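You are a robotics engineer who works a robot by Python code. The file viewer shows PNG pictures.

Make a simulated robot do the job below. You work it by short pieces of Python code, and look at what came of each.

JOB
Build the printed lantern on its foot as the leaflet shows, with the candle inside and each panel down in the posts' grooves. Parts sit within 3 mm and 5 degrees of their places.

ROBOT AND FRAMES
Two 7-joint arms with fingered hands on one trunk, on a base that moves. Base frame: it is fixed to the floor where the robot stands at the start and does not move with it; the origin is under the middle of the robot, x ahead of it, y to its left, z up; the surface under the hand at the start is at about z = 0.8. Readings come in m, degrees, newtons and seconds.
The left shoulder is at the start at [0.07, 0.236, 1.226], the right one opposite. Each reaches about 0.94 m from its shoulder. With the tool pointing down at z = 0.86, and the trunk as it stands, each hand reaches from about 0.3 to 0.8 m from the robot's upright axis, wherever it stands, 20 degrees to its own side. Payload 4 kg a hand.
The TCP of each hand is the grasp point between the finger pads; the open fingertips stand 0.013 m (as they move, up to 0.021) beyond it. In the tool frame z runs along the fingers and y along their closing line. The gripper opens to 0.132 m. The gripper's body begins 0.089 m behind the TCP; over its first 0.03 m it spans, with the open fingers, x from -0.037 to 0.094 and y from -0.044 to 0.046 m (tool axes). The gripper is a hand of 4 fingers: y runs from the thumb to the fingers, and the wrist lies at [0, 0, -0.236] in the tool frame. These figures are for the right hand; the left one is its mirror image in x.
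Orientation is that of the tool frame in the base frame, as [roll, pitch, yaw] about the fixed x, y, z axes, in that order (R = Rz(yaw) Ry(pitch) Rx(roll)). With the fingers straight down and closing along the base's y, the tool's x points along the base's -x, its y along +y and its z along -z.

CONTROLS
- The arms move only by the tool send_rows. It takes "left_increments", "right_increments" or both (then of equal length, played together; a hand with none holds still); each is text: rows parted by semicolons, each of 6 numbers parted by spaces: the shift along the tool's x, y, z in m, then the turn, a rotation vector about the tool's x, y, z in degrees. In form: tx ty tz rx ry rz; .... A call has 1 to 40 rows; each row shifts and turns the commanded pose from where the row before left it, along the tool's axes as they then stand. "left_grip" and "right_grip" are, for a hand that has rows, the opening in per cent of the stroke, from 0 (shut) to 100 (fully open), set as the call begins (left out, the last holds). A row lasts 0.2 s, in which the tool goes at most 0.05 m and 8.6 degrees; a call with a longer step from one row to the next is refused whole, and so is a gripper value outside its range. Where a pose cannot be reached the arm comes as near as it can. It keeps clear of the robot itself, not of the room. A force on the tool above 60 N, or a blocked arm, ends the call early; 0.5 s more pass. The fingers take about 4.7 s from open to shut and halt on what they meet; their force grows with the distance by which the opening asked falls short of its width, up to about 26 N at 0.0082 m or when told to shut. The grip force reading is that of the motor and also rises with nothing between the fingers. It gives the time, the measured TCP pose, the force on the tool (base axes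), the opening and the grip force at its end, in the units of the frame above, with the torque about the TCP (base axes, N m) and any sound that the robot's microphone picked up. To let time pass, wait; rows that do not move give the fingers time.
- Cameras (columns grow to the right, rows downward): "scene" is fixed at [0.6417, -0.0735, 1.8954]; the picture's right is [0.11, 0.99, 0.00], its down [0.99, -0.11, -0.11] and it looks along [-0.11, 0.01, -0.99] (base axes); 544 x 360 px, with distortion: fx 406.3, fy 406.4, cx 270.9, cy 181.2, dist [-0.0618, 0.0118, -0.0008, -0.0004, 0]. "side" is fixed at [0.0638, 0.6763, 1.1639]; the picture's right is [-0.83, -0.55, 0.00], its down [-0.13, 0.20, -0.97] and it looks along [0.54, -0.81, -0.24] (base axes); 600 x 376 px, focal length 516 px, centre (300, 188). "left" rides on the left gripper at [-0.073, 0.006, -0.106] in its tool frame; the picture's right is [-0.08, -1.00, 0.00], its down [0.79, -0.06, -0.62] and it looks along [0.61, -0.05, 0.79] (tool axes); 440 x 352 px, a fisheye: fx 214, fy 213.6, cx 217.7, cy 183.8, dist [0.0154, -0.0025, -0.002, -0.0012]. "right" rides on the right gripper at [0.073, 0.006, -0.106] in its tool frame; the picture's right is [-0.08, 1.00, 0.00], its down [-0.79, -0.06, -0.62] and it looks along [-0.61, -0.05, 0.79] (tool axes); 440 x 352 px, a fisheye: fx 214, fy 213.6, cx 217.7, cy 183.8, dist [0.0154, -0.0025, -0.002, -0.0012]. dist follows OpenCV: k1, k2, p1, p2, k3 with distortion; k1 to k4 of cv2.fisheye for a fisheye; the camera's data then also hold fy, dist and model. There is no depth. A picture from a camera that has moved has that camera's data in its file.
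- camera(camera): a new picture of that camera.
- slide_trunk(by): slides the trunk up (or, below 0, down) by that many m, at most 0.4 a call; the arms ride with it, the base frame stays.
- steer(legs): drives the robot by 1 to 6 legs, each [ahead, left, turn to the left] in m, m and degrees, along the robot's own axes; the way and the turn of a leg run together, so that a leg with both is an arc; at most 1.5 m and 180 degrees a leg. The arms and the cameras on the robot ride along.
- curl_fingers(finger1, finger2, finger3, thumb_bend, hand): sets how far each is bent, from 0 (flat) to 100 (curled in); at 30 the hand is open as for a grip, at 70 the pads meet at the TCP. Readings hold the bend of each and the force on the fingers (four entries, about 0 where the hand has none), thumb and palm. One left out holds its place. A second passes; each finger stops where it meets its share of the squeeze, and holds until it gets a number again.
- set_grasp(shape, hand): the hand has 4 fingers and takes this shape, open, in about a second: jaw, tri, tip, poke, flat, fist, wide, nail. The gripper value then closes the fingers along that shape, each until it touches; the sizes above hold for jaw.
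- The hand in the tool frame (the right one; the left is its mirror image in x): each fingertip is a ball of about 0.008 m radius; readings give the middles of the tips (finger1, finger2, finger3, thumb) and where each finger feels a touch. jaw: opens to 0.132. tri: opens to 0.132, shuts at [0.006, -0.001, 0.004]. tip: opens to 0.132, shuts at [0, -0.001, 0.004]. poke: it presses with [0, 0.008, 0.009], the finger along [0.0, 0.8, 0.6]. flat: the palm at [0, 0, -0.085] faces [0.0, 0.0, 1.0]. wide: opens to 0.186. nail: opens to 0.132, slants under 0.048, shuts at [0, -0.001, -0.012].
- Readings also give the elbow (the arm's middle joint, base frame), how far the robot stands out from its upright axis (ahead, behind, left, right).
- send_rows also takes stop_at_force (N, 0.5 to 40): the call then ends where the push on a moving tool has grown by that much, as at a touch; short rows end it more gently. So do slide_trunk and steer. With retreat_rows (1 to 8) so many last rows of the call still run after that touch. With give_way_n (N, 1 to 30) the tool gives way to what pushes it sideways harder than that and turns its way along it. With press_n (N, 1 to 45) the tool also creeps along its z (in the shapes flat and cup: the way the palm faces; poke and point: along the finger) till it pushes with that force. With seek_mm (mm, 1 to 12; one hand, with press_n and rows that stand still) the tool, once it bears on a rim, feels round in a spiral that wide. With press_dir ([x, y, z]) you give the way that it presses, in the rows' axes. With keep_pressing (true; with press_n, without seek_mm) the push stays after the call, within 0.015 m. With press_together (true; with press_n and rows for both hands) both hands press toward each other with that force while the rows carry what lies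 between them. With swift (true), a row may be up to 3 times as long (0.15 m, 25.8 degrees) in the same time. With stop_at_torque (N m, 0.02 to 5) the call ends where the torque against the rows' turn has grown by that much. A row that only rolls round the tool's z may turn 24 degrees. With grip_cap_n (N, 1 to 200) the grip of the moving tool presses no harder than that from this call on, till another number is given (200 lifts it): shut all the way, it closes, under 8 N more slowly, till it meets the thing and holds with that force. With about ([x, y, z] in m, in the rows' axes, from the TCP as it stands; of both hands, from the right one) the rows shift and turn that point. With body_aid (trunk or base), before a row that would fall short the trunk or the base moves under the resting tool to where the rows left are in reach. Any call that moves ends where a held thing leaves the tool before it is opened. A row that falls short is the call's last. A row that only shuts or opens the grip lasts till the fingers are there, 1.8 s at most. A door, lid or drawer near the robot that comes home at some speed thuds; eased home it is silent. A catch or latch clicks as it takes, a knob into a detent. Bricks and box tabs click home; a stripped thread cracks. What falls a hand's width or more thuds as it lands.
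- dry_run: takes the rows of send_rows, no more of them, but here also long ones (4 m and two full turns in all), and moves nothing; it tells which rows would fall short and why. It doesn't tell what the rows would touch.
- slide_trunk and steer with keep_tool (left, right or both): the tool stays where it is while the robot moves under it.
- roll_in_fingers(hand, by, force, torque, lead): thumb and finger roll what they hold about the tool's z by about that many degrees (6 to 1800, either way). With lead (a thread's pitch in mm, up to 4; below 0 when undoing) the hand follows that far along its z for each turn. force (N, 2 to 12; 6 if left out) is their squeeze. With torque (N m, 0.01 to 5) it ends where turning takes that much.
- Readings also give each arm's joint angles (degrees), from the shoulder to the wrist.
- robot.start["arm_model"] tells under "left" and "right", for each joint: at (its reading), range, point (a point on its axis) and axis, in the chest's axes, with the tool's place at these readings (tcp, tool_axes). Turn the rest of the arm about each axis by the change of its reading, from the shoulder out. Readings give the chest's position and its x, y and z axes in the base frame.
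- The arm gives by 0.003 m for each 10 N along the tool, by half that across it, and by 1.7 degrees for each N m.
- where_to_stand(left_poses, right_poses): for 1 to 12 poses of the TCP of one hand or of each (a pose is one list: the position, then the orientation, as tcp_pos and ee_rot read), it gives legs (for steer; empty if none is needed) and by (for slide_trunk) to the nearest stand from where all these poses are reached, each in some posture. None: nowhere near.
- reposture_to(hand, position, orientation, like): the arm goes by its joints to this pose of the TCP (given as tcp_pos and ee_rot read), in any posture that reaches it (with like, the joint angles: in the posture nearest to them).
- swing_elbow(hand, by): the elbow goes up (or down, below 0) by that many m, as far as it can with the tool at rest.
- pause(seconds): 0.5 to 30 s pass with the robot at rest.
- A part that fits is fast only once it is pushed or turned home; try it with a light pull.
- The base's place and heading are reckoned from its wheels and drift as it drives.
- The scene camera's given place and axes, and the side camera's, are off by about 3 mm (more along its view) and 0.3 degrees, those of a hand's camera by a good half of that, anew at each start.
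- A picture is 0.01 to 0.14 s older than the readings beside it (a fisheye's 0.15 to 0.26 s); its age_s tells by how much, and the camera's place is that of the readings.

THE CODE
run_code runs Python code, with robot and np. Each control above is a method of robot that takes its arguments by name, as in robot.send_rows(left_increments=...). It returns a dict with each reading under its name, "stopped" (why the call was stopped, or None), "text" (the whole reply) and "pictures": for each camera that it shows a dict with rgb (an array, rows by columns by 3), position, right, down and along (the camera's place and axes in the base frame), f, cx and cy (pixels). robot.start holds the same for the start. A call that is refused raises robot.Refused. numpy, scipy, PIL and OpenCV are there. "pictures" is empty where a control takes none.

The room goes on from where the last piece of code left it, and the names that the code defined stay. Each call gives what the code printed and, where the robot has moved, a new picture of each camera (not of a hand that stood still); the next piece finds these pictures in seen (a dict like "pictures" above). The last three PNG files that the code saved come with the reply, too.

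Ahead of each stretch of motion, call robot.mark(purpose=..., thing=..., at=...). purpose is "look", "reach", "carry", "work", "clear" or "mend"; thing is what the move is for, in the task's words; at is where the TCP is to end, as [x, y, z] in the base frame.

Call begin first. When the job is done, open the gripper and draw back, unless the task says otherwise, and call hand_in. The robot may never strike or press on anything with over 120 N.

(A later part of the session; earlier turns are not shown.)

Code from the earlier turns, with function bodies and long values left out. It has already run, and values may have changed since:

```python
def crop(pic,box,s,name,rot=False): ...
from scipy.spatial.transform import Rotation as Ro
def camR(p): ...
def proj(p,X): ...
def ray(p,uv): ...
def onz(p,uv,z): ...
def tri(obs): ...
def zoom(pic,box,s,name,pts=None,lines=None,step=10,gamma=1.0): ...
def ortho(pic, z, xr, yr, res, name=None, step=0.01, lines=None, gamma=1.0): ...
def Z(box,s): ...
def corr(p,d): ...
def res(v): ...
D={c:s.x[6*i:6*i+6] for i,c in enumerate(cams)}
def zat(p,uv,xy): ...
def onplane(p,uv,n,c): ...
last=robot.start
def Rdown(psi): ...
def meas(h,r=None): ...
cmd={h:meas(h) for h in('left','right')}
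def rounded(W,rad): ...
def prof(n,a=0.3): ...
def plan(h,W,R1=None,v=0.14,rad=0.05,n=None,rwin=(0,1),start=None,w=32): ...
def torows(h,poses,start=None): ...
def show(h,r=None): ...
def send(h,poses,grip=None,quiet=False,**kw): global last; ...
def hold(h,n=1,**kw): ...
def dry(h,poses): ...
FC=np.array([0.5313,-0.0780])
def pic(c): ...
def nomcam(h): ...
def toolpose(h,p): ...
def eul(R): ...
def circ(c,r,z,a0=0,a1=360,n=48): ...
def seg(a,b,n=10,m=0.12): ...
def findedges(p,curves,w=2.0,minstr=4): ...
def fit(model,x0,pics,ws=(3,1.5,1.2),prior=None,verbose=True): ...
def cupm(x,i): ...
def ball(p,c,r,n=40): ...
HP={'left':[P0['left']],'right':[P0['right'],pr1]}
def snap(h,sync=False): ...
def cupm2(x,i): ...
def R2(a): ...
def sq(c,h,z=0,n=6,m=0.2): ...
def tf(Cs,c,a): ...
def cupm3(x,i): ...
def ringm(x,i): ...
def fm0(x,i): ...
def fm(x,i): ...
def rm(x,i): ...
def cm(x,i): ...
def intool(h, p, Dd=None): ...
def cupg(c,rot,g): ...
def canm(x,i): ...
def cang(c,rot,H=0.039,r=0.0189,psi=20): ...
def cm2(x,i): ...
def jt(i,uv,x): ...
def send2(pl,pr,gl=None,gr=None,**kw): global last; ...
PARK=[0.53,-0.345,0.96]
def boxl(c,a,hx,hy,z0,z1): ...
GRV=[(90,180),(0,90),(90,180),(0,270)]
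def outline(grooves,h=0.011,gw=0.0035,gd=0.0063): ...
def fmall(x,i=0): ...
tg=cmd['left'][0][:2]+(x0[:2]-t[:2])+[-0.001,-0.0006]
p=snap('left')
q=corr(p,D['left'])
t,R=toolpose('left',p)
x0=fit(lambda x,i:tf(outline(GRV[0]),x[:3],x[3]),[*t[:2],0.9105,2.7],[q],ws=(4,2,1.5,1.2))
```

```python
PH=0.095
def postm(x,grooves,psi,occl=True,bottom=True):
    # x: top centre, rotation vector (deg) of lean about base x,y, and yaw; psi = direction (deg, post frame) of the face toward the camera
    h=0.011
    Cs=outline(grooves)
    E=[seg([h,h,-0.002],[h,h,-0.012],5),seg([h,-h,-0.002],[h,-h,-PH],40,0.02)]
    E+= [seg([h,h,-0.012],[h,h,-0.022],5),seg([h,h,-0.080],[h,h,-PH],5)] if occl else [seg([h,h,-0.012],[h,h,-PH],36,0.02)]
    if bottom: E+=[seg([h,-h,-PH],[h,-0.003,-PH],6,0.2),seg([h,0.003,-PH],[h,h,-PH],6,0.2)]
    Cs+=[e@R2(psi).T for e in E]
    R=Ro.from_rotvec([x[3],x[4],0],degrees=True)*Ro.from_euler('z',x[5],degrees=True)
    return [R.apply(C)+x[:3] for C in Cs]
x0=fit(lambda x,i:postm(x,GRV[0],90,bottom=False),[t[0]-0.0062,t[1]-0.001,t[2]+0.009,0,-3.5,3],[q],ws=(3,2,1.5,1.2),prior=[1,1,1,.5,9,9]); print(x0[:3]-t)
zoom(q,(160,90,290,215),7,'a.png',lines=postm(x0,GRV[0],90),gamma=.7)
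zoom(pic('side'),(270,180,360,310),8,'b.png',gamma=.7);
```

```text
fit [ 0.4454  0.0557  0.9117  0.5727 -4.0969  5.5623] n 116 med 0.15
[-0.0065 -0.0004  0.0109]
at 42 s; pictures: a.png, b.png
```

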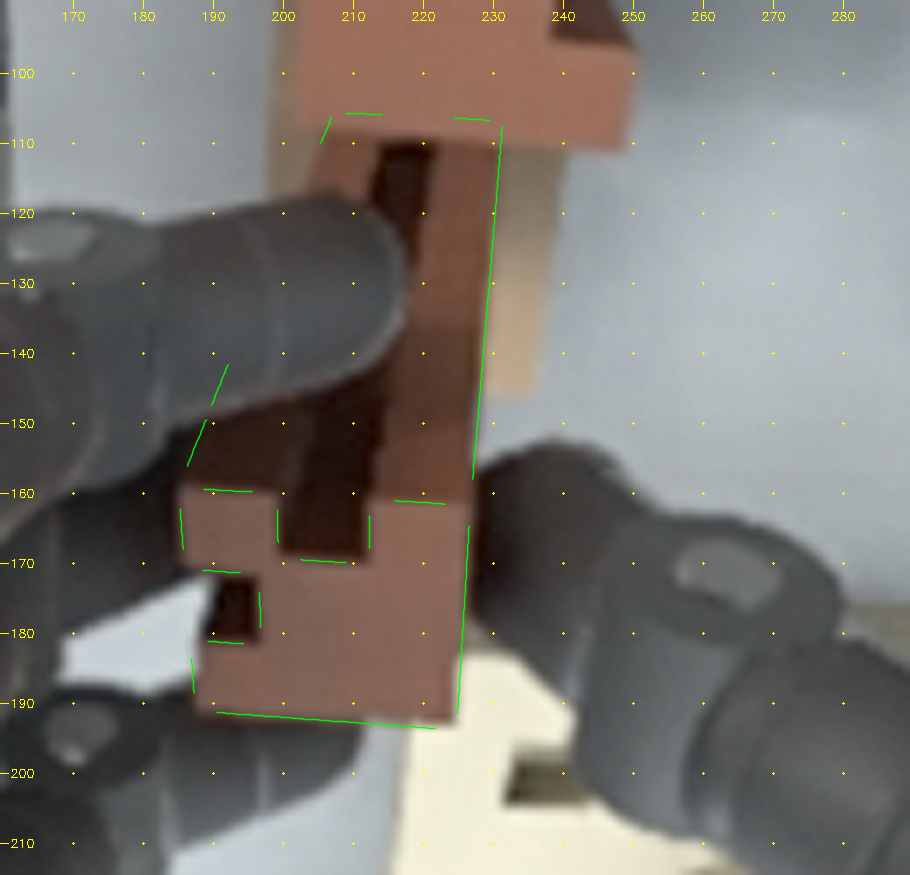

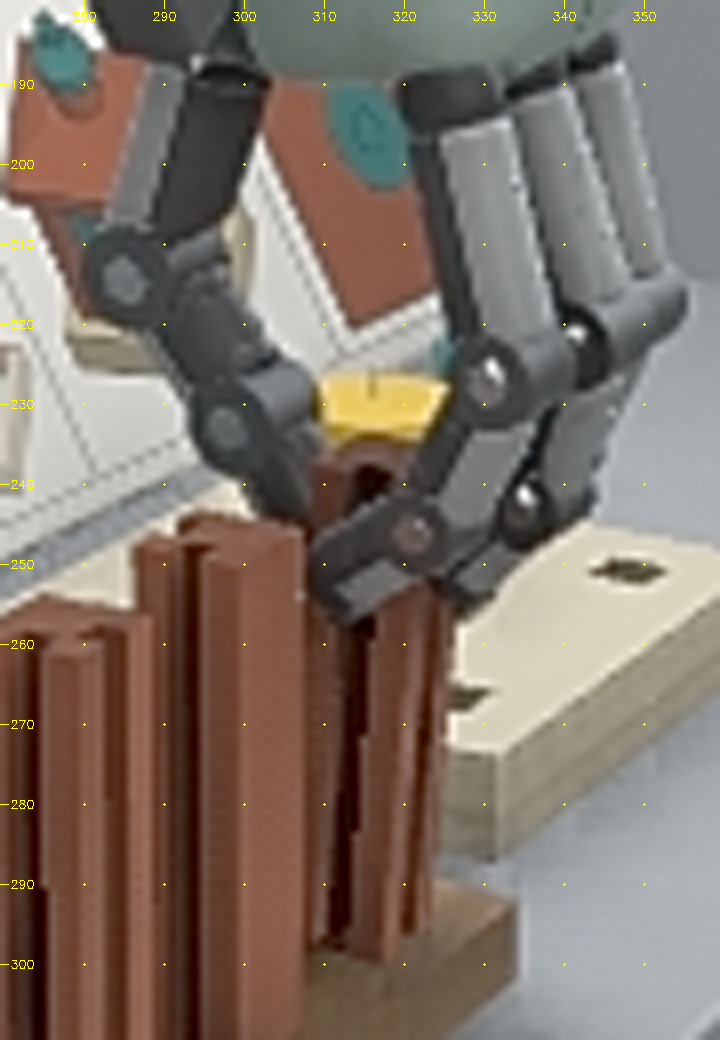

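```python
c,Rc=cmd['left']; 
dR=Ro.from_rotvec([0,4.1,0],degrees=True)*Ro.from_euler('z',-2.0,degrees=True)
base=c+[0.0003,-0.0005,-0.085]
c1=base+dR.apply(c-base)+[0,0,0.002]; R1=dR*Rc
off=dR.apply(x0[:3]-t)   # top centre relative to TCP
FL=np.array([0.5318+0.0025,-0.0784+0.0005])
def sock(a,b,F=None,yaw=2.7): return (FL if F is None else np.array(F[:2]))+(R2(yaw)@[0.044*a,0.044*b,0])[:2]
s=sock(1,-1)-off[:2]
robot.mark(purpose='carry',thing='first post',at=[*s,0.908])
ps=plan('left',[c1],R1,n=3)
ps+=[(c1+[0,0,z],R1) for z in(0.004,0.010,0.018)]
send('left',ps,quiet=True); show('left')
if not last['stopped'] and np.linalg.norm(last['left_ft_force'])<3:
    ps=plan('left',[[c1[0],c1[1],0.995],[*s,0.995],[*s,0.94]],v=0.11,rad=[0.05,0.035])
    send('left',ps+[ps[-1]])
p=snap('left'); q=corr(p,D['left']); t,R=toolpose('left',p)
zoom(q,(150,80,290,215),7,'a.png',gamma=.7)
pR=snap('right'); zoom(pR,(165,190,290,305),8,'b.png');
```

```text
t 43.9 stop None | pos [0.4581 0.0572 0.9214] cmd [0.46   0.0573 0.9203] psi,tx,ty [90.5  -0.04  4.1 ]
  F [0.3, 0.0, -0.7] T [0.0, -0.03, 0.01] w 0.0134 gf 11.1 ff [0.1, 7.6, 0.1, 0.0, 6.9, 0.0]
  tips [[-0.0229, 0.0101, 0.0032], [0.0001, 0.0198, 0.0057], [0.023, 0.01, 0.0034], [0.0004, -0.0138, 0.0025]] bend [70.0, 63.0, 70.0, 67.0]
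  j [111.6, 17.6, -115.5, 108.7, -65.9, 17.6, -0.1] elbow [0.3919, 0.3159, 1.3364] chest [0.0052, -0.0021, 1.2263]
  >> left_touch: [-, [0.0005, 0.0152, 0.0057], -, [0.0003, -0.0074, 0.0025]]
  >> left joints allow a turn about the tool's z of: [180.0, -170.0]
t 47.5 stop None | pos [ 0.5797 -0.1132  0.9816] cmd [ 0.5861 -0.1197  0.94  ] psi,tx,ty [90.49 -0.14  4.3 ]
  F [1.4, -0.2, -0.3] T [-0.01, -0.02, 0.0] w 0.0128 gf 8.8 ff [0.0, 6.3, 0.0, 0.0, 5.6, 0.0]
  tips [[-0.0224, 0.0109, 0.0042], [-0.0001, 0.0183, 0.0066], [0.0223, 0.0108, 0.0046], [0.0002, -0.0156, 0.004]] bend [69.0, 63.0, 69.0, 67.0]
  j [111.9, -21.2, -126.2, 48.1, -70.8, 48.0, -19.7] elbow [0.3682, 0.0849, 1.3294] chest [0.0052, -0.0032, 1.2259]
  >> left_touch: [-, [0.0011, 0.0138, 0.0059], -, [0.0004, -0.008, 0.0038]]
  >> left hand out of reach, approached as far as the arm can: row 12 (row 12: the arm would meet the robot's body; short by 0.004 m and 0.0 degrees)
  >> left joints allow a turn about the tool's z of: [40.0, -200.0]
snap left 4 tool [ 0.5805 -0.1131  0.9829] [90.41  0.01  4.2 ] cmd [ 0.5861 -0.1197  0.94  ]
snap right 12 tool [ 0.5304 -0.3463  0.9601] [90.    0.07  0.14] cmd [ 0.53  -0.345  0.96 ]
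at 48 s; pictures: scene, left, side, a.png, b.png
```

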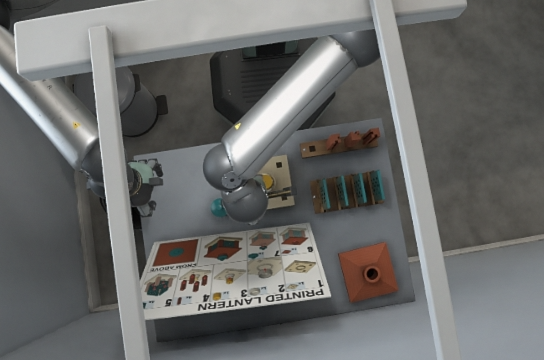

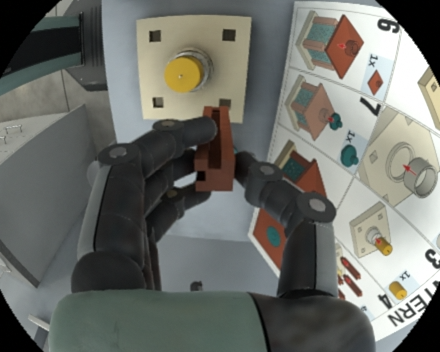

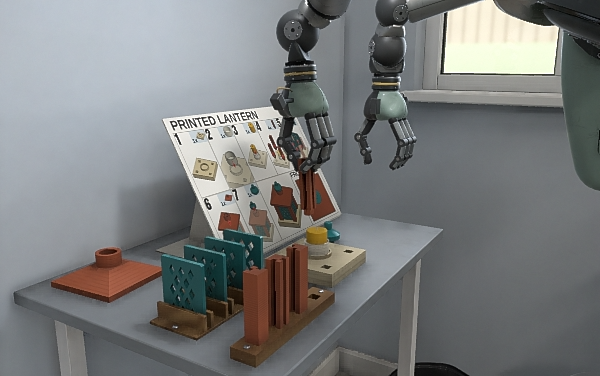

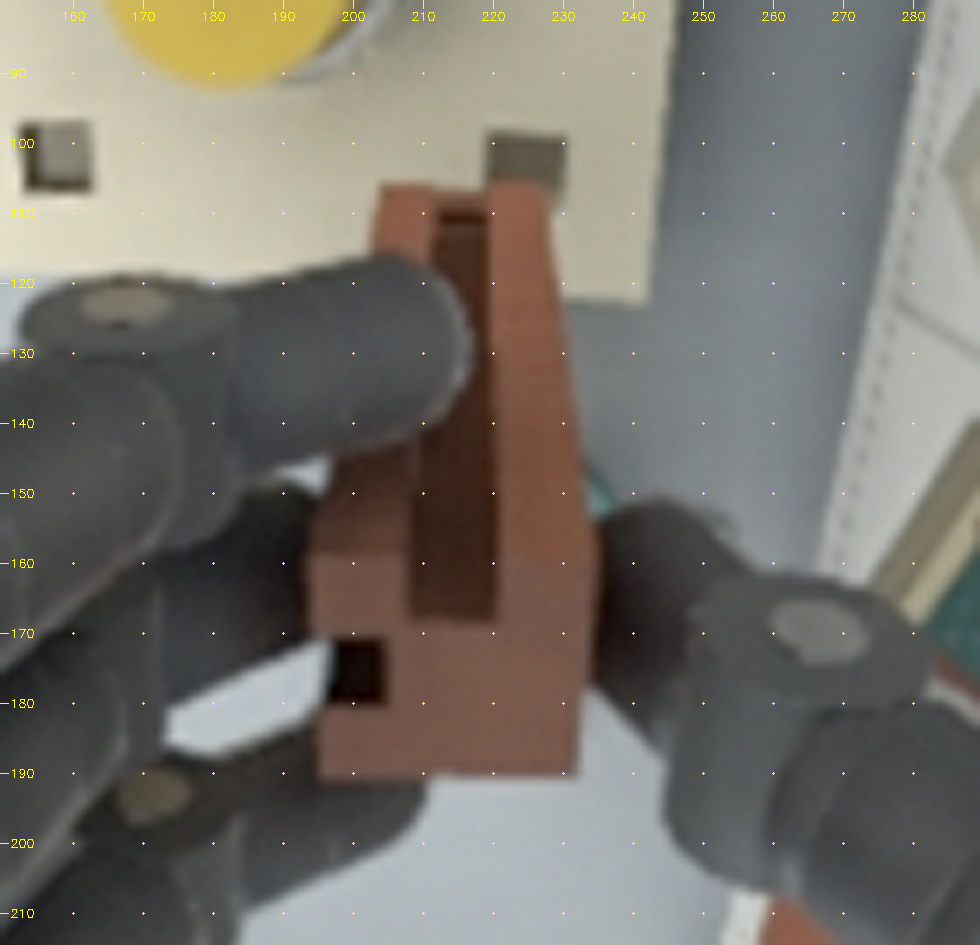

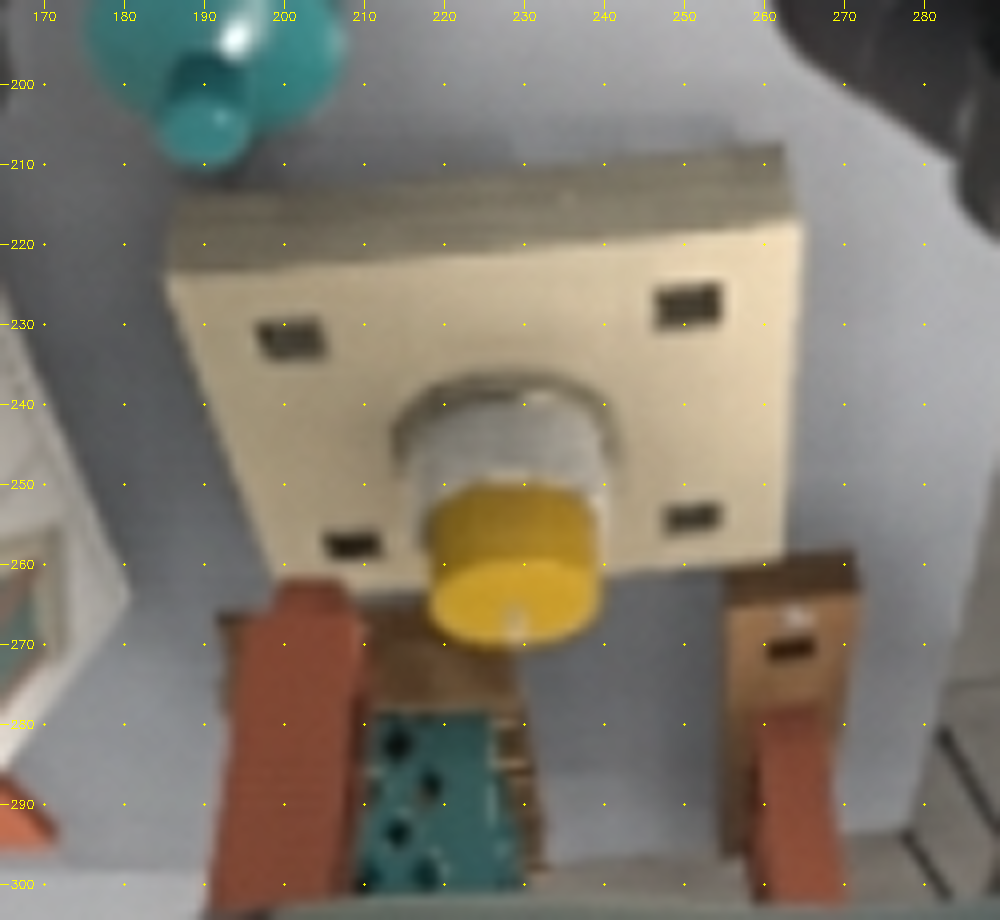

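```python
print(robot.dry_run(left_increments='0 0 0 0 0 0')['text'])
print(t+R.apply(np.array(last['left_fingertips'])))
x0=fit(lambda x,i:postm(x,GRV[0],90),[t[0]-0.0015,t[1]-0.0005,t[2]+0.009,0,3.5,3],[q],ws=(3,2,1.5,1.2)); print(x0[:3]-t)
xf=fit(fmall,[*FC,0.823,2.7],[q],ws=(3,1.5,1))
zoom(q,(130,10,290,215),5,'a.png',lines=postm(x0,GRV[0],90)+fmall(xf),gamma=.7)
zoom(pic('side'),(280,140,345,240),10,'b.png',gamma=.7);
cmd['left']=(t,cmd['left'][1])
dry('left',plan('left',[[0.579,-0.121,0.965],[0.579,-0.121,0.905]],Rdown(90.5),v=0.05,rad=0.01))
dry('left',plan('left',[[0.585,-0.127,0.965],[0.585,-0.127,0.905]],Rdown(90.5),v=0.05,rad=0.01))
print(robot.where_to_stand(left_poses=[[0.795,0.169,0.85,180,0,0],[0.795,0.169,0.96,180,0,0],[0.585,-0.127,0.95,180,0,-90],[0.443,0.208,0.9,180,0,-90],[0.533,-0.122,1.03,180,0,0]])['text'])
```

```text
every row is in reach
left fingertips at the last pose, as now bent (base frame): [[0.567, -0.09, 0.98], [0.559, -0.113, 0.979], [0.568, -0.136, 0.98], [0.594, -0.112, 0.978]]
[[ 0.5692 -0.0908  0.9795]
 [ 0.5618 -0.1132  0.9777]
 [ 0.5696 -0.1355  0.9791]
 [ 0.5958 -0.1132  0.9778]]
fit [ 0.5791 -0.1138  0.9911  0.1107  4.3501  3.6794] n 126 med 0.187
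[-0.0015 -0.0006  0.0082]
fit [ 0.5323 -0.0802  0.8227  2.3147] n 146 med 0.098
every row is in reach
left fingertips at the last pose, as now bent (base frame): [[0.566, -0.098, 0.902], [0.558, -0.121, 0.9], [0.566, -0.144, 0.902], [0.593, -0.12, 0.902]]
left hand would fall short: row 2, 3 (row 2: the arm would meet the robot's body; short by 0.003 m and 0.0 degrees; another posture of the arm reaches the last pose; with body_aid the robot looks for a place from which the rows are in reach)
left fingertips at the last pose, as now bent (base frame): [[0.572, -0.104, 0.902], [0.564, -0.127, 0.9], [0.572, -0.15, 0.902], [0.599, -0.126, 0.902]]
legs: [[0.15, -0.15, 0.0], [0.0, 0.0, -15.0]]
by: 0.1
at 48 s; pictures: scene, side, a.png, b.png
```

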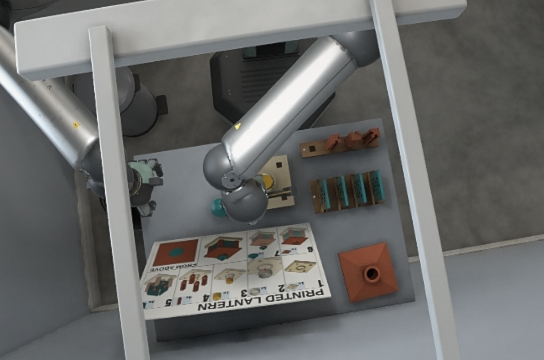

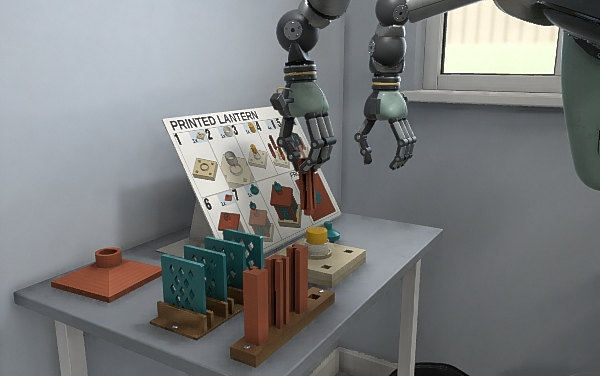

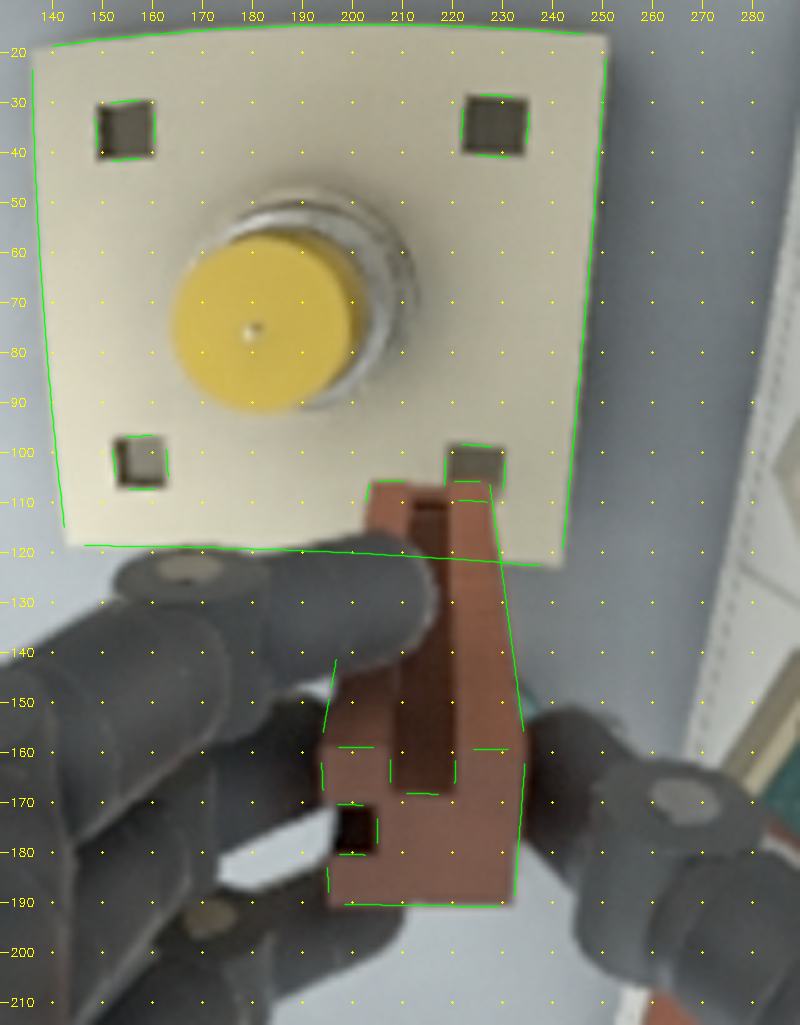

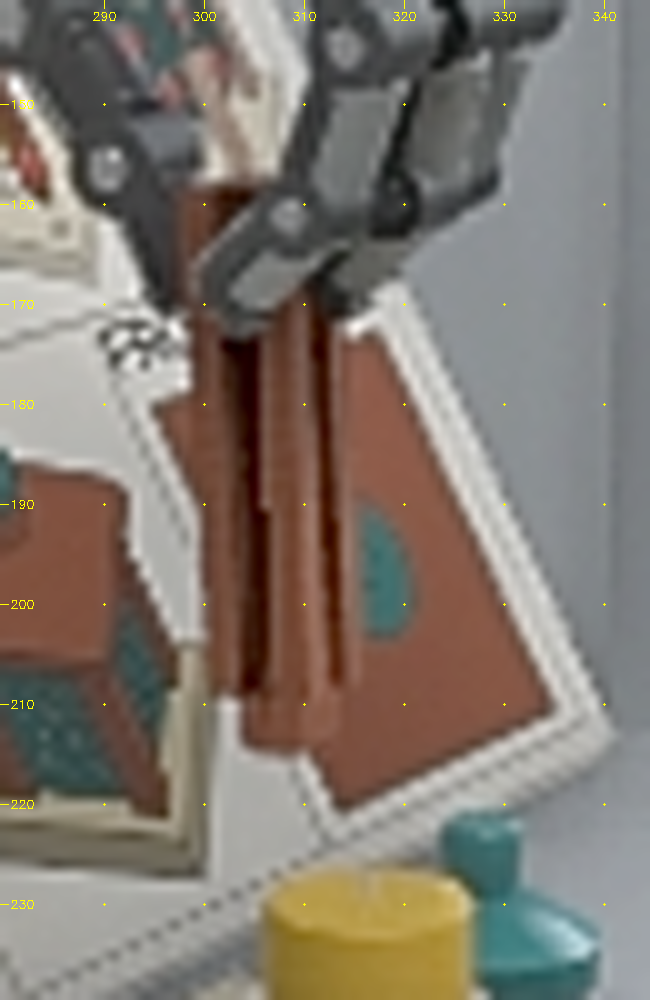

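```python
seq=[([0.590,-0.132,0.97],89),([0.590,-0.132,0.905],89),([0.448,0.108,0.96],92),([0.448,0.108,0.90],92),([0.49,-0.135,0.97],90),([0.49,-0.135,0.90],90),([0.443,0.208,0.97],92),([0.443,0.208,0.90],92),([0.574,-0.032,0.96],182),([0.574,0.208,0.89],182),([0.535,-0.133,1.03],182),([0.535,-0.133,0.91],182),([0.585,-0.085,1.03],92),([0.487,-0.09,1.03],92),([0.805,0.169,0.95],187),([0.805,0.169,0.84],187)]
for sh in([0,0],[0.06,0],[0.06,-0.06],[0.07,-0.1]):
    print(sh); print(robot.dry_run(left_increments=torows('left',[(np.array(a)-[*sh,0],Rdown(b)) for a,b in seq]))['text'].split('\n')[0])
print(onz(corr(HP['left'][1],D['left']),np.array([[172,75],[172,40],[140,7],[100,8],[172,105]]),0.25))
print(onz(corr(HP['left'][1],D['left']),np.array([[172,75],[172,40],[140,7],[100,8],[172,105]]),0.05))
print(last['stands out'],last['robot x, y, heading'])
```

```text
[0, 0]
left hand would fall short: row 1, 2, 15, 16 (row 1: the arm would meet the robot's body; short by 0.012 m and 2.0 degrees; no clear posture reaches the last pose from here; it does with the base 0.1 m ahead and 0.0 to the left; it does with the tool turned by [4.0, -30.0, 0.0] degrees about the base axes; with body_aid the robot looks for a place from which the rows are in reach)
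[0.06, 0]
left hand would fall short: row 15, 16 (row 15: joint 3 at its end (1 is at the shoulder); short by 0.025 m and 5.0 degrees; another posture of the arm reaches the last pose; with body_aid the robot looks for a place from which the rows are in reach)
[0.06, -0.06]
left hand would fall short: row 15, 16 (row 15: joint 3 at its end (1 is at the shoulder); short by 0.023 m and 5.0 degrees; another posture of the arm reaches the last pose; with body_aid the robot looks for a place from which the rows are in reach)
[0.07, -0.1]
left hand would fall short: row 15, 16 (row 15: joint 3 at its end (1 is at the shoulder); short by 0.011 m and 2.0 degrees; another posture of the arm reaches the last pose; with body_aid the robot looks for a place from which the rows are in reach)
[[ 0.2832 -0.0101  0.25  ]
 [ 0.2746  0.1211  0.25  ]
 [ 0.1485  0.2473  0.25  ]
 [-0.013   0.2612  0.25  ]
 [ 0.2885 -0.1287  0.25  ]]
[[ 0.2443 -0.0451  0.05  ]
 [ 0.2335  0.1191  0.05  ]
 [ 0.0757  0.277   0.05  ]
 [-0.1263  0.2943  0.05  ]
 [ 0.2509 -0.1934  0.05  ]]
[0.65, 0.288, 0.308, 0.568] [-0.0003, 0.0015, -0.0]
at 48 s; pictures: scene, side
```

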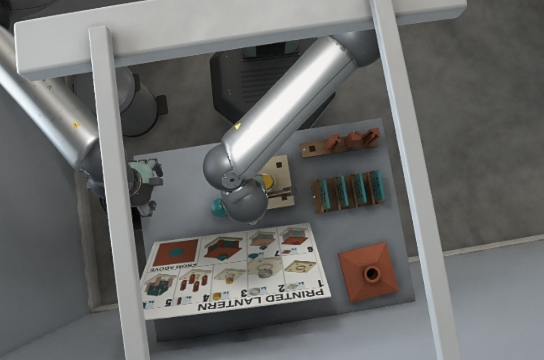

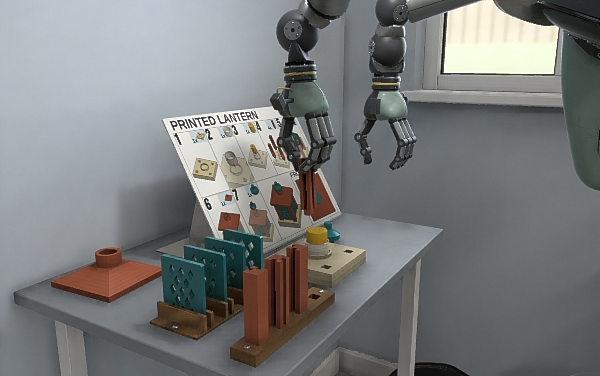

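```python
seq2=seq[:-2]+[([0.65,0.1,1.0],140),([0.80,0.169,0.95],187),([0.80,0.169,0.84],187),([0.79,0.169,0.98],187),([0.533,-0.078,1.0],183)]
for sh in([0.09,0],[0.11,0],[0.11,-0.04]):
    print(sh); print(robot.dry_run(left_increments=torows('left',[(np.array(a)-[*sh,0],Rdown(b)) for a,b in seq2]))['text'].split('\n')[0])
    print(robot.dry_run(right_increments=torows('right',[(np.array(PARK)-[*sh,0],Rdown(90))]))['text'].split('\n')[0])
```

```text
[0.09, 0]
every row is in reach
every row is in reach
[0.11, 0]
left hand would fall short: row 7, 8 (row 7: joint 4, 5 at its end (1 is at the shoulder); short by 0.041 m and 0.0 degrees; another posture of the arm reaches the last pose; with body_aid the robot looks for a place from which the rows are in reach)
every row is in reach
[0.11, -0.04]
left hand would fall short: row 7, 8 (row 7: joint 4, 5 at its end (1 is at the shoulder); short by 0.062 m and 0.0 degrees; another posture of the arm reaches the last pose; with body_aid the robot looks for a place from which the rows are in reach)
every row is in reach
at 48 s; pictures: scene, side
```

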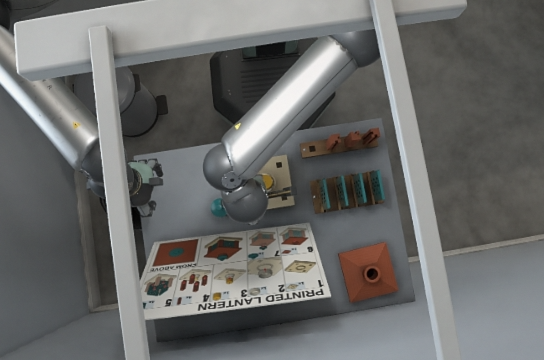

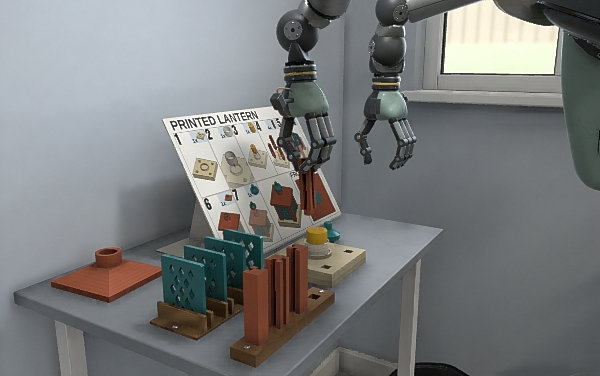

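```python
robot.mark(purpose='carry',thing='first post',at=[0.579,-0.121,0.91])
last=robot.steer(legs=[[0.088,0,0]],keep_tool='both'); show('left'); show('right'); print(last['robot x, y, heading'])
p=snap('left'); q=corr(p,D['left']); t,R=toolpose('left',p)
x0=fit(lambda x,i:postm(x,GRV[0],90),[t[0]-0.0015,t[1]-0.0005,t[2]+0.009,0,4,3],[q],ws=(3,2,1.5,1.2)); print(x0[:3]-t)
xf=fit(fmall,[*FC,0.823,2.7],[q],ws=(5,3,1.5,1))
pR=snap('right'); xfr=fit(fmall,[*FC,0.823,2.7],[corr(pR,D['right'])],ws=(3,1.5,1))
print(robot.dry_run(left_increments='0 0 0 0 0 0')['text'])
```

```text
t 50.6 stop None | pos [ 0.5786 -0.1119  0.9825] cmd [ 0.5805 -0.1131  0.9829] psi,tx,ty [90.71  0.05  4.1 ]
  F [-0.4, -0.9, -0.4] T [-0.01, 0.0, 0.03] w 0.0133 gf 10.8 ff [0.1, 6.5, 0.0, 0.0, 5.7, 0.1]
  tips [[-0.0224, 0.0109, 0.0042], [-0.0003, 0.0184, 0.0062], [0.0223, 0.0108, 0.0046], [-0.0001, -0.015, 0.0032]] bend [69.0, 63.0, 69.0, 66.0]
  j [114.2, -9.5, -110.5, 77.2, -71.2, 32.5, -2.2] elbow [0.4669, 0.1477, 1.3512] chest [0.0916, -0.0038, 1.2254]
  >> left_touch: [-, [0.001, 0.0138, 0.0063], -, [0.0002, -0.0082, 0.0048]]
t 50.6 stop None | pos [ 0.5308 -0.347   0.9602] cmd [ 0.53  -0.345  0.96 ] psi,tx,ty [90.   0.1  0.1]
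  F [-0.6, -0.6, 1.0] T [-0.01, 0.04, -0.03] w 0.0517 gf 0.0 ff [0.1, 0.0, 0.0, 0.0, 0.1, 0.1]
  tips [[0.0232, 0.0336, 0.0053], [-0.0001, 0.0353, 0.0064], [-0.023, 0.0337, 0.0059], [0.0006, -0.0356, 0.0043]] bend [54.0, 54.0, 54.0, 54.0]
  j [131.7, 60.4, -133.5, 120.6, -75.0, 13.5, -35.5] elbow [0.3149, -0.529, 1.3377] chest [0.0916, -0.0038, 1.2254]
  >> left_touch: [-, [0.001, 0.0138, 0.0063], -, [0.0002, -0.0082, 0.0048]]
[0.0874, 0.0018, -0.2]
snap left 5 tool [ 0.5794 -0.1127  0.9826] [90.57  0.03  4.1 ] cmd [ 0.5805 -0.1131  0.9829]
fit [ 0.5779 -0.1138  0.9903  0.3504  3.7024  3.8875] n 124 med 0.187
[-0.0015 -0.0011  0.0077]
fit [ 0.5321 -0.0816  0.8222  2.3588] n 142 med 0.112
snap right 13 tool [ 0.5301 -0.3484  0.9597] [89.94  0.02 -0.03] cmd [ 0.53  -0.345  0.96 ]
fit [ 0.5303 -0.0822  0.8223  2.6266] n 150 med 0.15
every row is in reach
left fingertips at the last pose, as now bent (base frame): [[0.568, -0.09, 0.98], [0.561, -0.113, 0.978], [0.568, -0.136, 0.98], [0.595, -0.113, 0.979]]
at 51 s; pictures: scene, side
```

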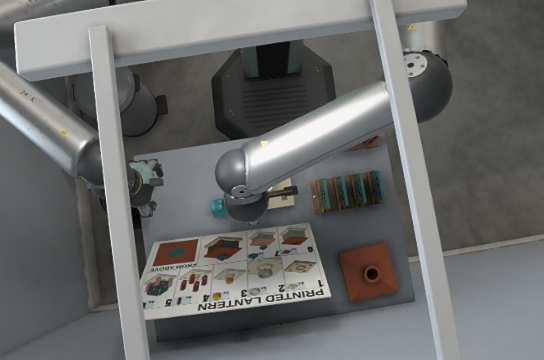

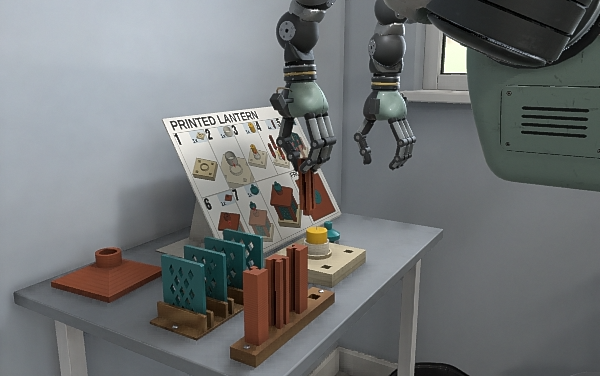

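```python
cmd['left']=(t,Ro.from_euler('zxy',[90.5,0,4.1],degrees=True)*Rdown(0))
def objR(x): return Ro.from_rotvec([x[3],x[4],0],degrees=True)*Ro.from_euler('z',x[5],degrees=True)
def goal(h,x,t,top,yaw,gain=1.0):
    dR=Ro.from_rotvec((Ro.from_euler('z',yaw,degrees=True)*objR(x).inv()).as_rotvec()*gain)
    tn=np.array(top)+dR.apply(t-x[:3])
    return cmd[h][0]+tn-t, dR*cmd[h][1]
x0[3:]=[0.1,4.0,3.75]
g1,R1=goal('left',x0,t,[*sock(1,-1,xf,xf[3]),xf[2]+PH+0.020],xf[3]); print(g1,eul(R1))
send('left',plan('left',[g1+[0,0,0.025],g1],R1,v=0.04,rad=0.015,rwin=(0,0.7)))
p=snap('left'); q=corr(p,D['left']); t,R=toolpose('left',p)
x0=fit(lambda x,i:postm(x,GRV[0],90),[t[0]-0.002,t[1]-0.0005,t[2]+0.008,0,0,3],[q],ws=(3,2,1.5,1.2)); print(x0[:3]-t)
xf=fit(fmall,xf,[q],ws=(5,3,1.5,1))
print('tenon-socket',x0[:3]+objR(x0).apply([0,0,-PH-0.011])-[*sock(1,-1,xf,xf[3]),xf[2]])
zoom(q,(100,0,290,215),4,'a.png',lines=postm(x0,GRV[0],90)+fmall(xf),gamma=.7)
pR=snap('right'); zoom(pR,(175,205,235,305),10,'b.png');
pS=pic('side'); zoom(pS,(280,170,345,270),10,'c.png',gamma=.7);
```

```text
[ 0.5799 -0.1227  0.9296] [89.1052 -0.0975  0.1024]
t 53.0 stop None | pos [ 0.5806 -0.1237  0.9306] cmd [ 0.5799 -0.1227  0.9296] psi,tx,ty [89.   -0.3  -0.09]
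  F [0.3, 0.4, -1.4] T [0.02, 0.02, -0.01] w 0.0122 gf 5.9 ff [0.0, 5.9, 0.1, 0.0, 5.1, 0.0]
  tips [[-0.0224, 0.0109, 0.0042], [0.0002, 0.0192, 0.0066], [0.0223, 0.0108, 0.0046], [0.0001, -0.0166, 0.0041]] bend [69.0, 63.0, 69.0, 67.0]
  j [109.5, -11.0, -112.7, 79.0, -67.1, 23.5, -0.1] elbow [0.4769, 0.1422, 1.3284] chest [0.0917, -0.0039, 1.2254]
  >> left_touch: [-, [0.0011, 0.0132, 0.0064], -, [0.0003, -0.0071, 0.004]]
  >> left joints allow a turn about the tool's z of: [130.0, -180.0]
snap left 6 tool [ 0.5819 -0.1219  0.9296] [88.97 -0.12 -0.08] cmd [ 0.5799 -0.1227  0.9296]
fit [ 0.5795 -0.1222  0.9378 -0.1069 -0.3443  2.5296] n 125 med 0.12
[-0.0025 -0.0003  0.0083]
fit [ 0.5337 -0.0811  0.8221  2.3806] n 132 med 0.102
tenon-socket [0.0006 0.0009 0.0097]
snap right 14 tool [ 0.5304 -0.3485  0.9597] [89.94  0.03 -0.04] cmd [ 0.53  -0.345  0.96 ]
at 53 s; pictures: scene, left, side, a.png, b.png, c.png
```

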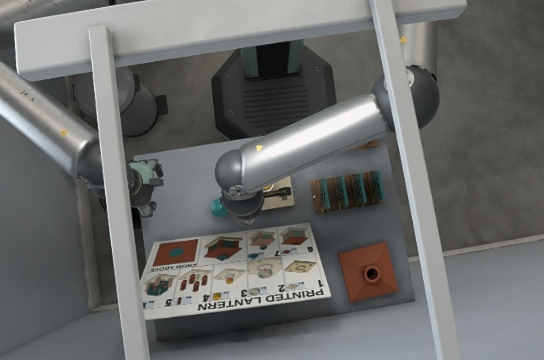

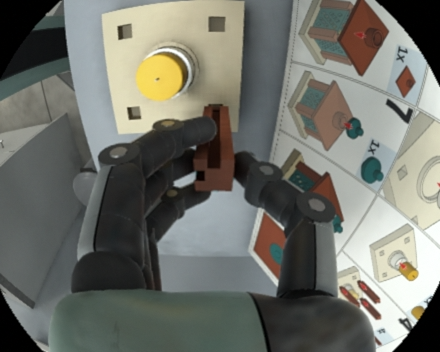

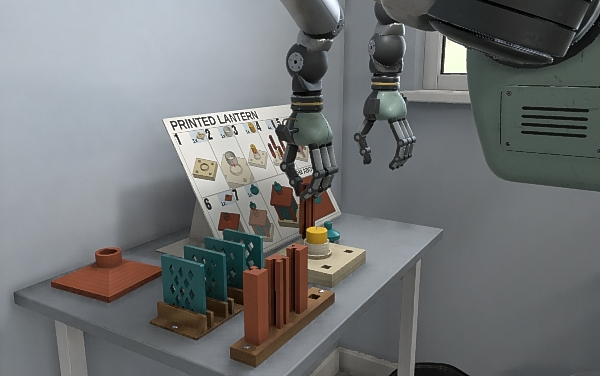

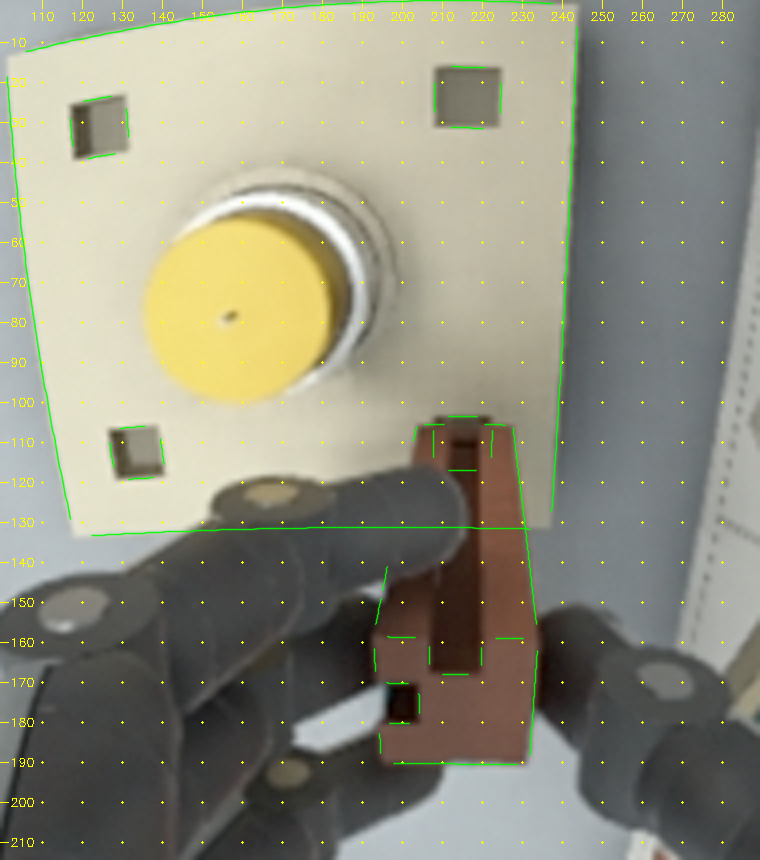

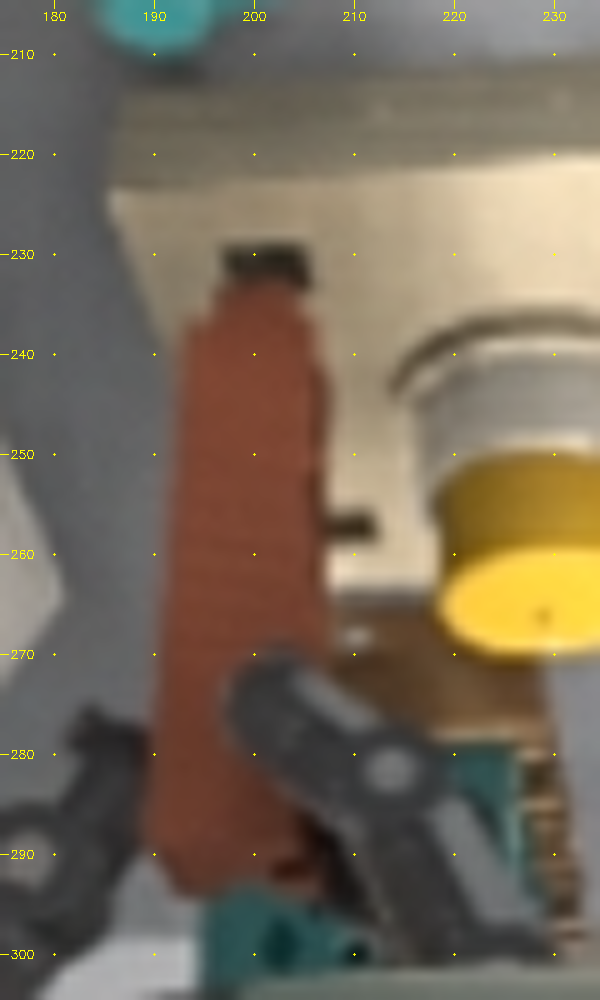

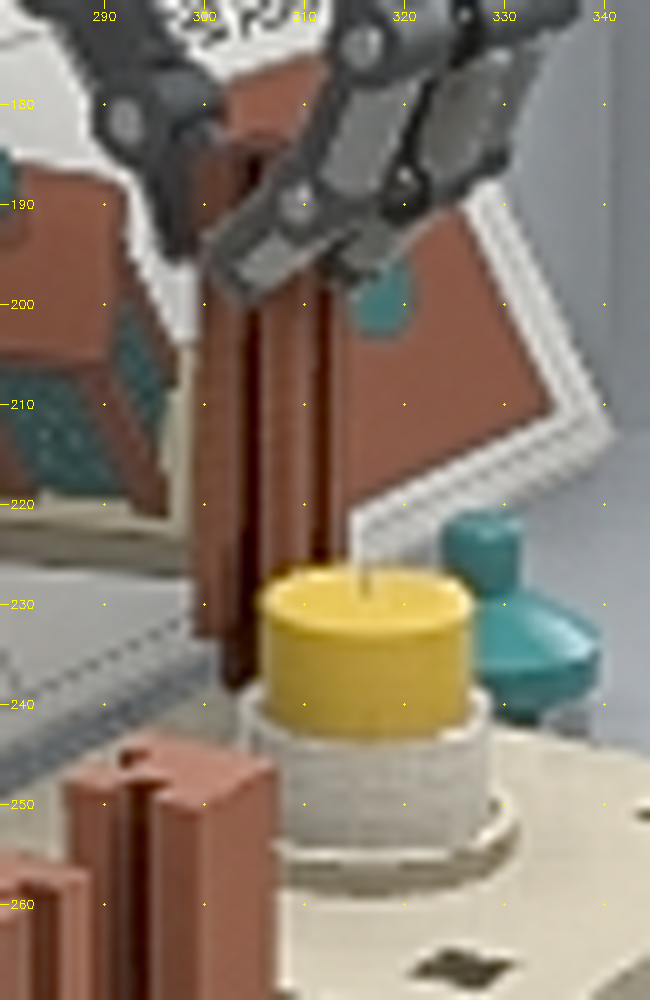

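```python
def lookpost(k,ab,face=90,yaw0=2.5,name='a.png',occl=True,xi=None):
    global p,q,t,R,x0,xf
    rel=x0[:3]-t if xi is None else np.array(xi[:3]); ang=x0[3:] if xi is None else xi[3:]
    p=snap('left'); q=corr(p,D['left']); t,R=toolpose('left',p)
    x0=fit(lambda x,i:postm(x,GRV[k],face,occl),[*(t+rel),*ang],[q],ws=(3,2,1.5,1.2)); print('top-tool',x0[:3]-t)
    xf=fit(fmall,xf,[q],ws=(4,3,1.5,1))
    e=x0[:3]+objR(x0).apply([0,0,-PH-0.011])-[*sock(*ab,xf,xf[3]),xf[2]]
    print('tenon-socket',e,'shoulder above foot',x0[2]-PH-xf[2],'foot-tool',xf[:3]-t)
    zoom(q,(150,70,290,215),6,name,lines=postm(x0,GRV[k],face,occl)+fmall(xf),gamma=.7)
    return e
c=cmd['left'][0]+[-0.0006,-0.0010,0]
robot.mark(purpose='carry',thing='first post',at=[c[0],c[1],0.909])
send('left',plan('left',[c+[0,0,-0.004],c+[0,0,-0.0225]],v=0.013,rad=0.003),stop_at_force=3)
e=lookpost(0,(1,-1))
pR=snap('right'); zoom(pR,(175,205,235,305),8,'b.png');
```

```text
t 55.5 stop stopped in row 9 (left hand): the force on the tool changed by as much as was asked; the commanded pose now lies on the row's line, as far along as the tool got | pos [ 0.5784 -0.1248  0.9111] cmd [ 0.5784 -0.1248  0.9111] psi,tx,ty [89.   -0.3  -0.09]
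  F [0.3, 0.1, 1.4] T [0.0, 0.01, -0.02] w 0.0125 gf 6.9 ff [0.1, 6.3, 0.1, 0.0, 5.6, 0.0]
  tips [[-0.0224, 0.0109, 0.0042], [0.0002, 0.0192, 0.0066], [0.0223, 0.0108, 0.0046], [0.0001, -0.0166, 0.0041]] bend [69.0, 63.0, 69.0, 67.0]
  j [107.4, -11.6, -113.7, 78.5, -66.2, 21.8, 0.2] elbow [0.4784, 0.1346, 1.3134] chest [0.0915, -0.0039, 1.2254]
  >> left_touch: [-, [0.0014, 0.0139, 0.0059], -, [-0.0004, -0.0083, 0.0045]]
  >> left joints allow a turn about the tool's z of: [130.0, -180.0]
  >> stopped in row 9 (left hand): the force on the tool changed by as much as was asked; the commanded pose now lies on the row's line, as far along as the tool got
snap left 7 tool [ 0.5789 -0.1244  0.9109] [88.99 -0.11 -0.06] cmd [ 0.5784 -0.1248  0.9111]
fit [ 0.5766 -0.1254  0.9189  0.881   0.0419  2.3933] n 131 med 0.106
top-tool [-0.0023 -0.001   0.0079]
fit [ 0.5309 -0.0818  0.8227  2.409 ] n 119 med 0.115
tenon-socket [-0.0002  0.0001 -0.0098] shoulder above foot 0.0012338051986758858 foot-tool [-0.048   0.0426 -0.0883]
snap right 15 tool [ 0.5302 -0.3485  0.9596] [89.94  0.02 -0.03] cmd [ 0.53  -0.345  0.96 ]
at 55 s; pictures: scene, left, side, a.png, b.png
```

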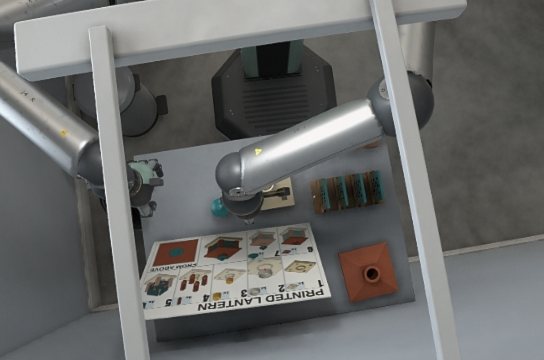

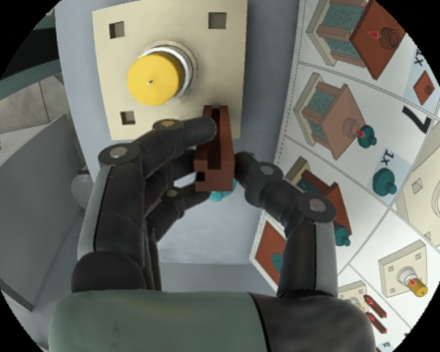

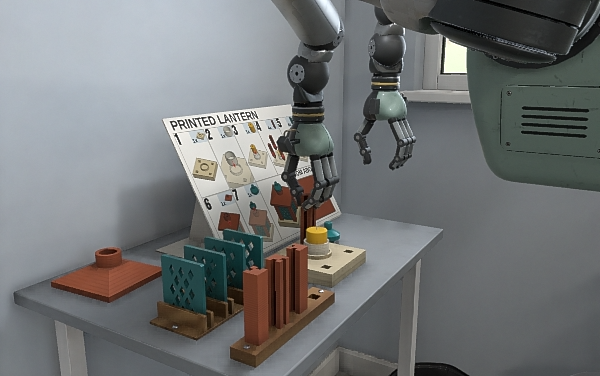

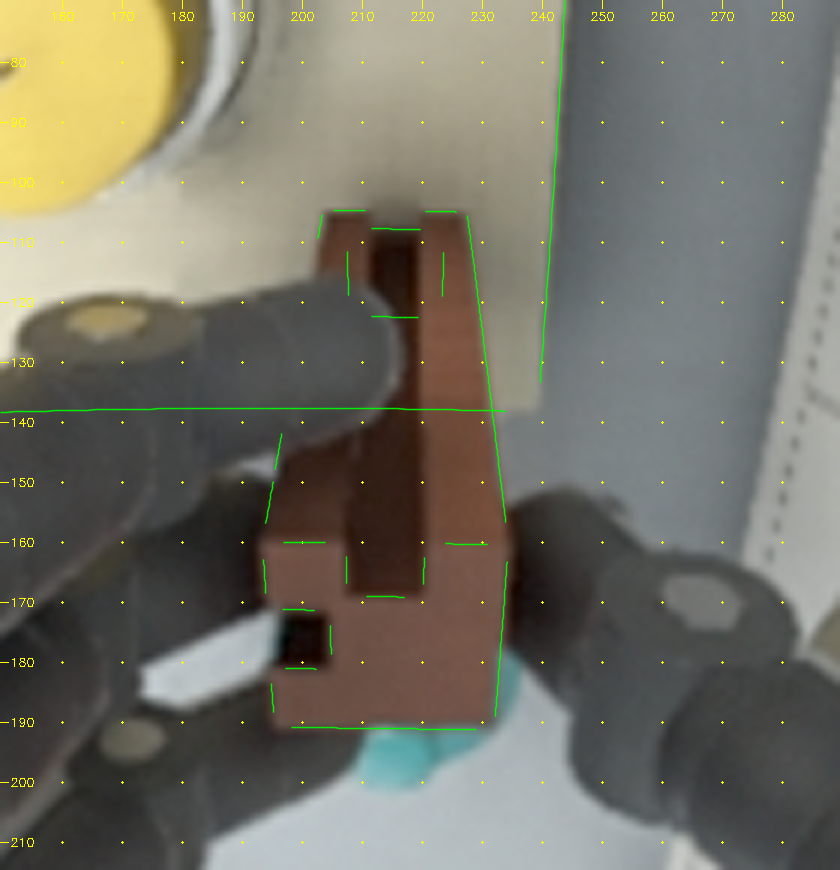

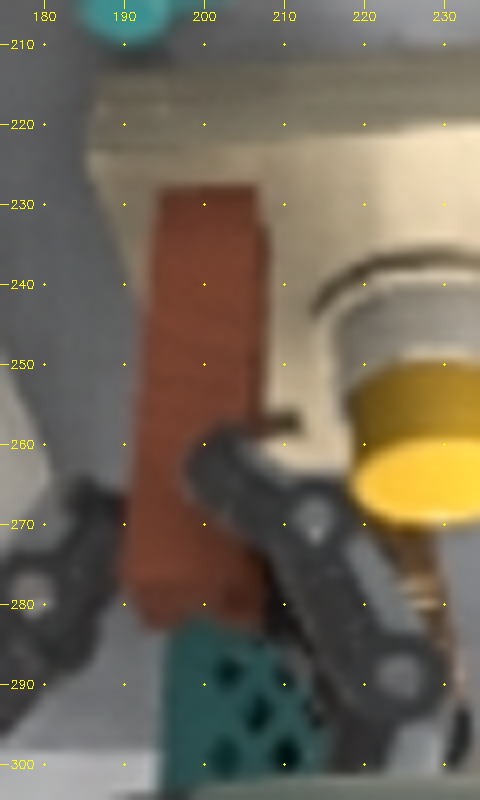

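```python
PH=0.0958
def topick(k,xy,psi=92.5,ztr=0.965,what='post',z=0.93):
    global p,q,t,R,x0
    c=cmd['left'][0].copy()
    robot.mark(purpose='clear',thing='post',at=[c[0],c[1],0.95])
    hold('left',1,grip=0.036,quiet=True)
    robot.mark(purpose='reach',thing=what,at=[*xy,0.9005])
    ps=plan('left',[[c[0],c[1],ztr],[*xy,ztr],[*xy,z]],Rdown(psi),v=0.13,rad=[0.03,0.035],rwin=(0.15,0.9))
    send('left',ps+[ps[-1]])
    p=snap('left'); q=corr(p,D['left']); t,R=toolpose('left',p)
    x0=fit(lambda x,i:tf(outline(GRV[k]),[x[0],x[1],0.9103],x[2]),[*xy,2.5],[q],ws=(4,3,2,1.5,1.2)); print(x0[:2]-t[:2])
    zoom(q,(150,45,300,260),4,'a.png',lines=tf(outline(GRV[k]),[*x0[:2],0.9103],x0[2]),gamma=.7)
topick(1,[0.4497,0.105],what='second post')
```

```text
t 60.4 stop None | pos [0.45   0.106  0.9291] cmd [0.4497 0.105  0.93  ] psi,tx,ty [92.5  -0.09 -0.2 ]
  F [0.1, -0.3, -0.5] T [-0.02, -0.01, 0.02] w 0.0365 gf 0.1 ff [0.0, 0.0, 0.0, 0.1, 0.1, 0.0]
  tips [[-0.0223, 0.0262, 0.0053], [-0.0001, 0.0262, 0.0052], [0.0233, 0.0252, 0.0052], [0.0003, -0.0286, 0.0027]] bend [59.0, 59.0, 59.0, 59.0]
  j [112.2, 28.7, -110.4, 134.7, -69.7, 7.0, 16.4] elbow [0.4569, 0.3754, 1.3386] chest [0.0917, -0.0023, 1.2243]
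  >> left joints allow a turn about the tool's z of: [190.0, -150.0]
snap left 8 tool [0.4504 0.1068 0.9281] [92.4  -0.15 -0.07] cmd [0.4497 0.105  0.93  ]
fit [0.4496 0.1062 2.9267] n 66 med 0.204
[-0.0007 -0.0006]
at 60 s; pictures: scene, left, side, a.png
```

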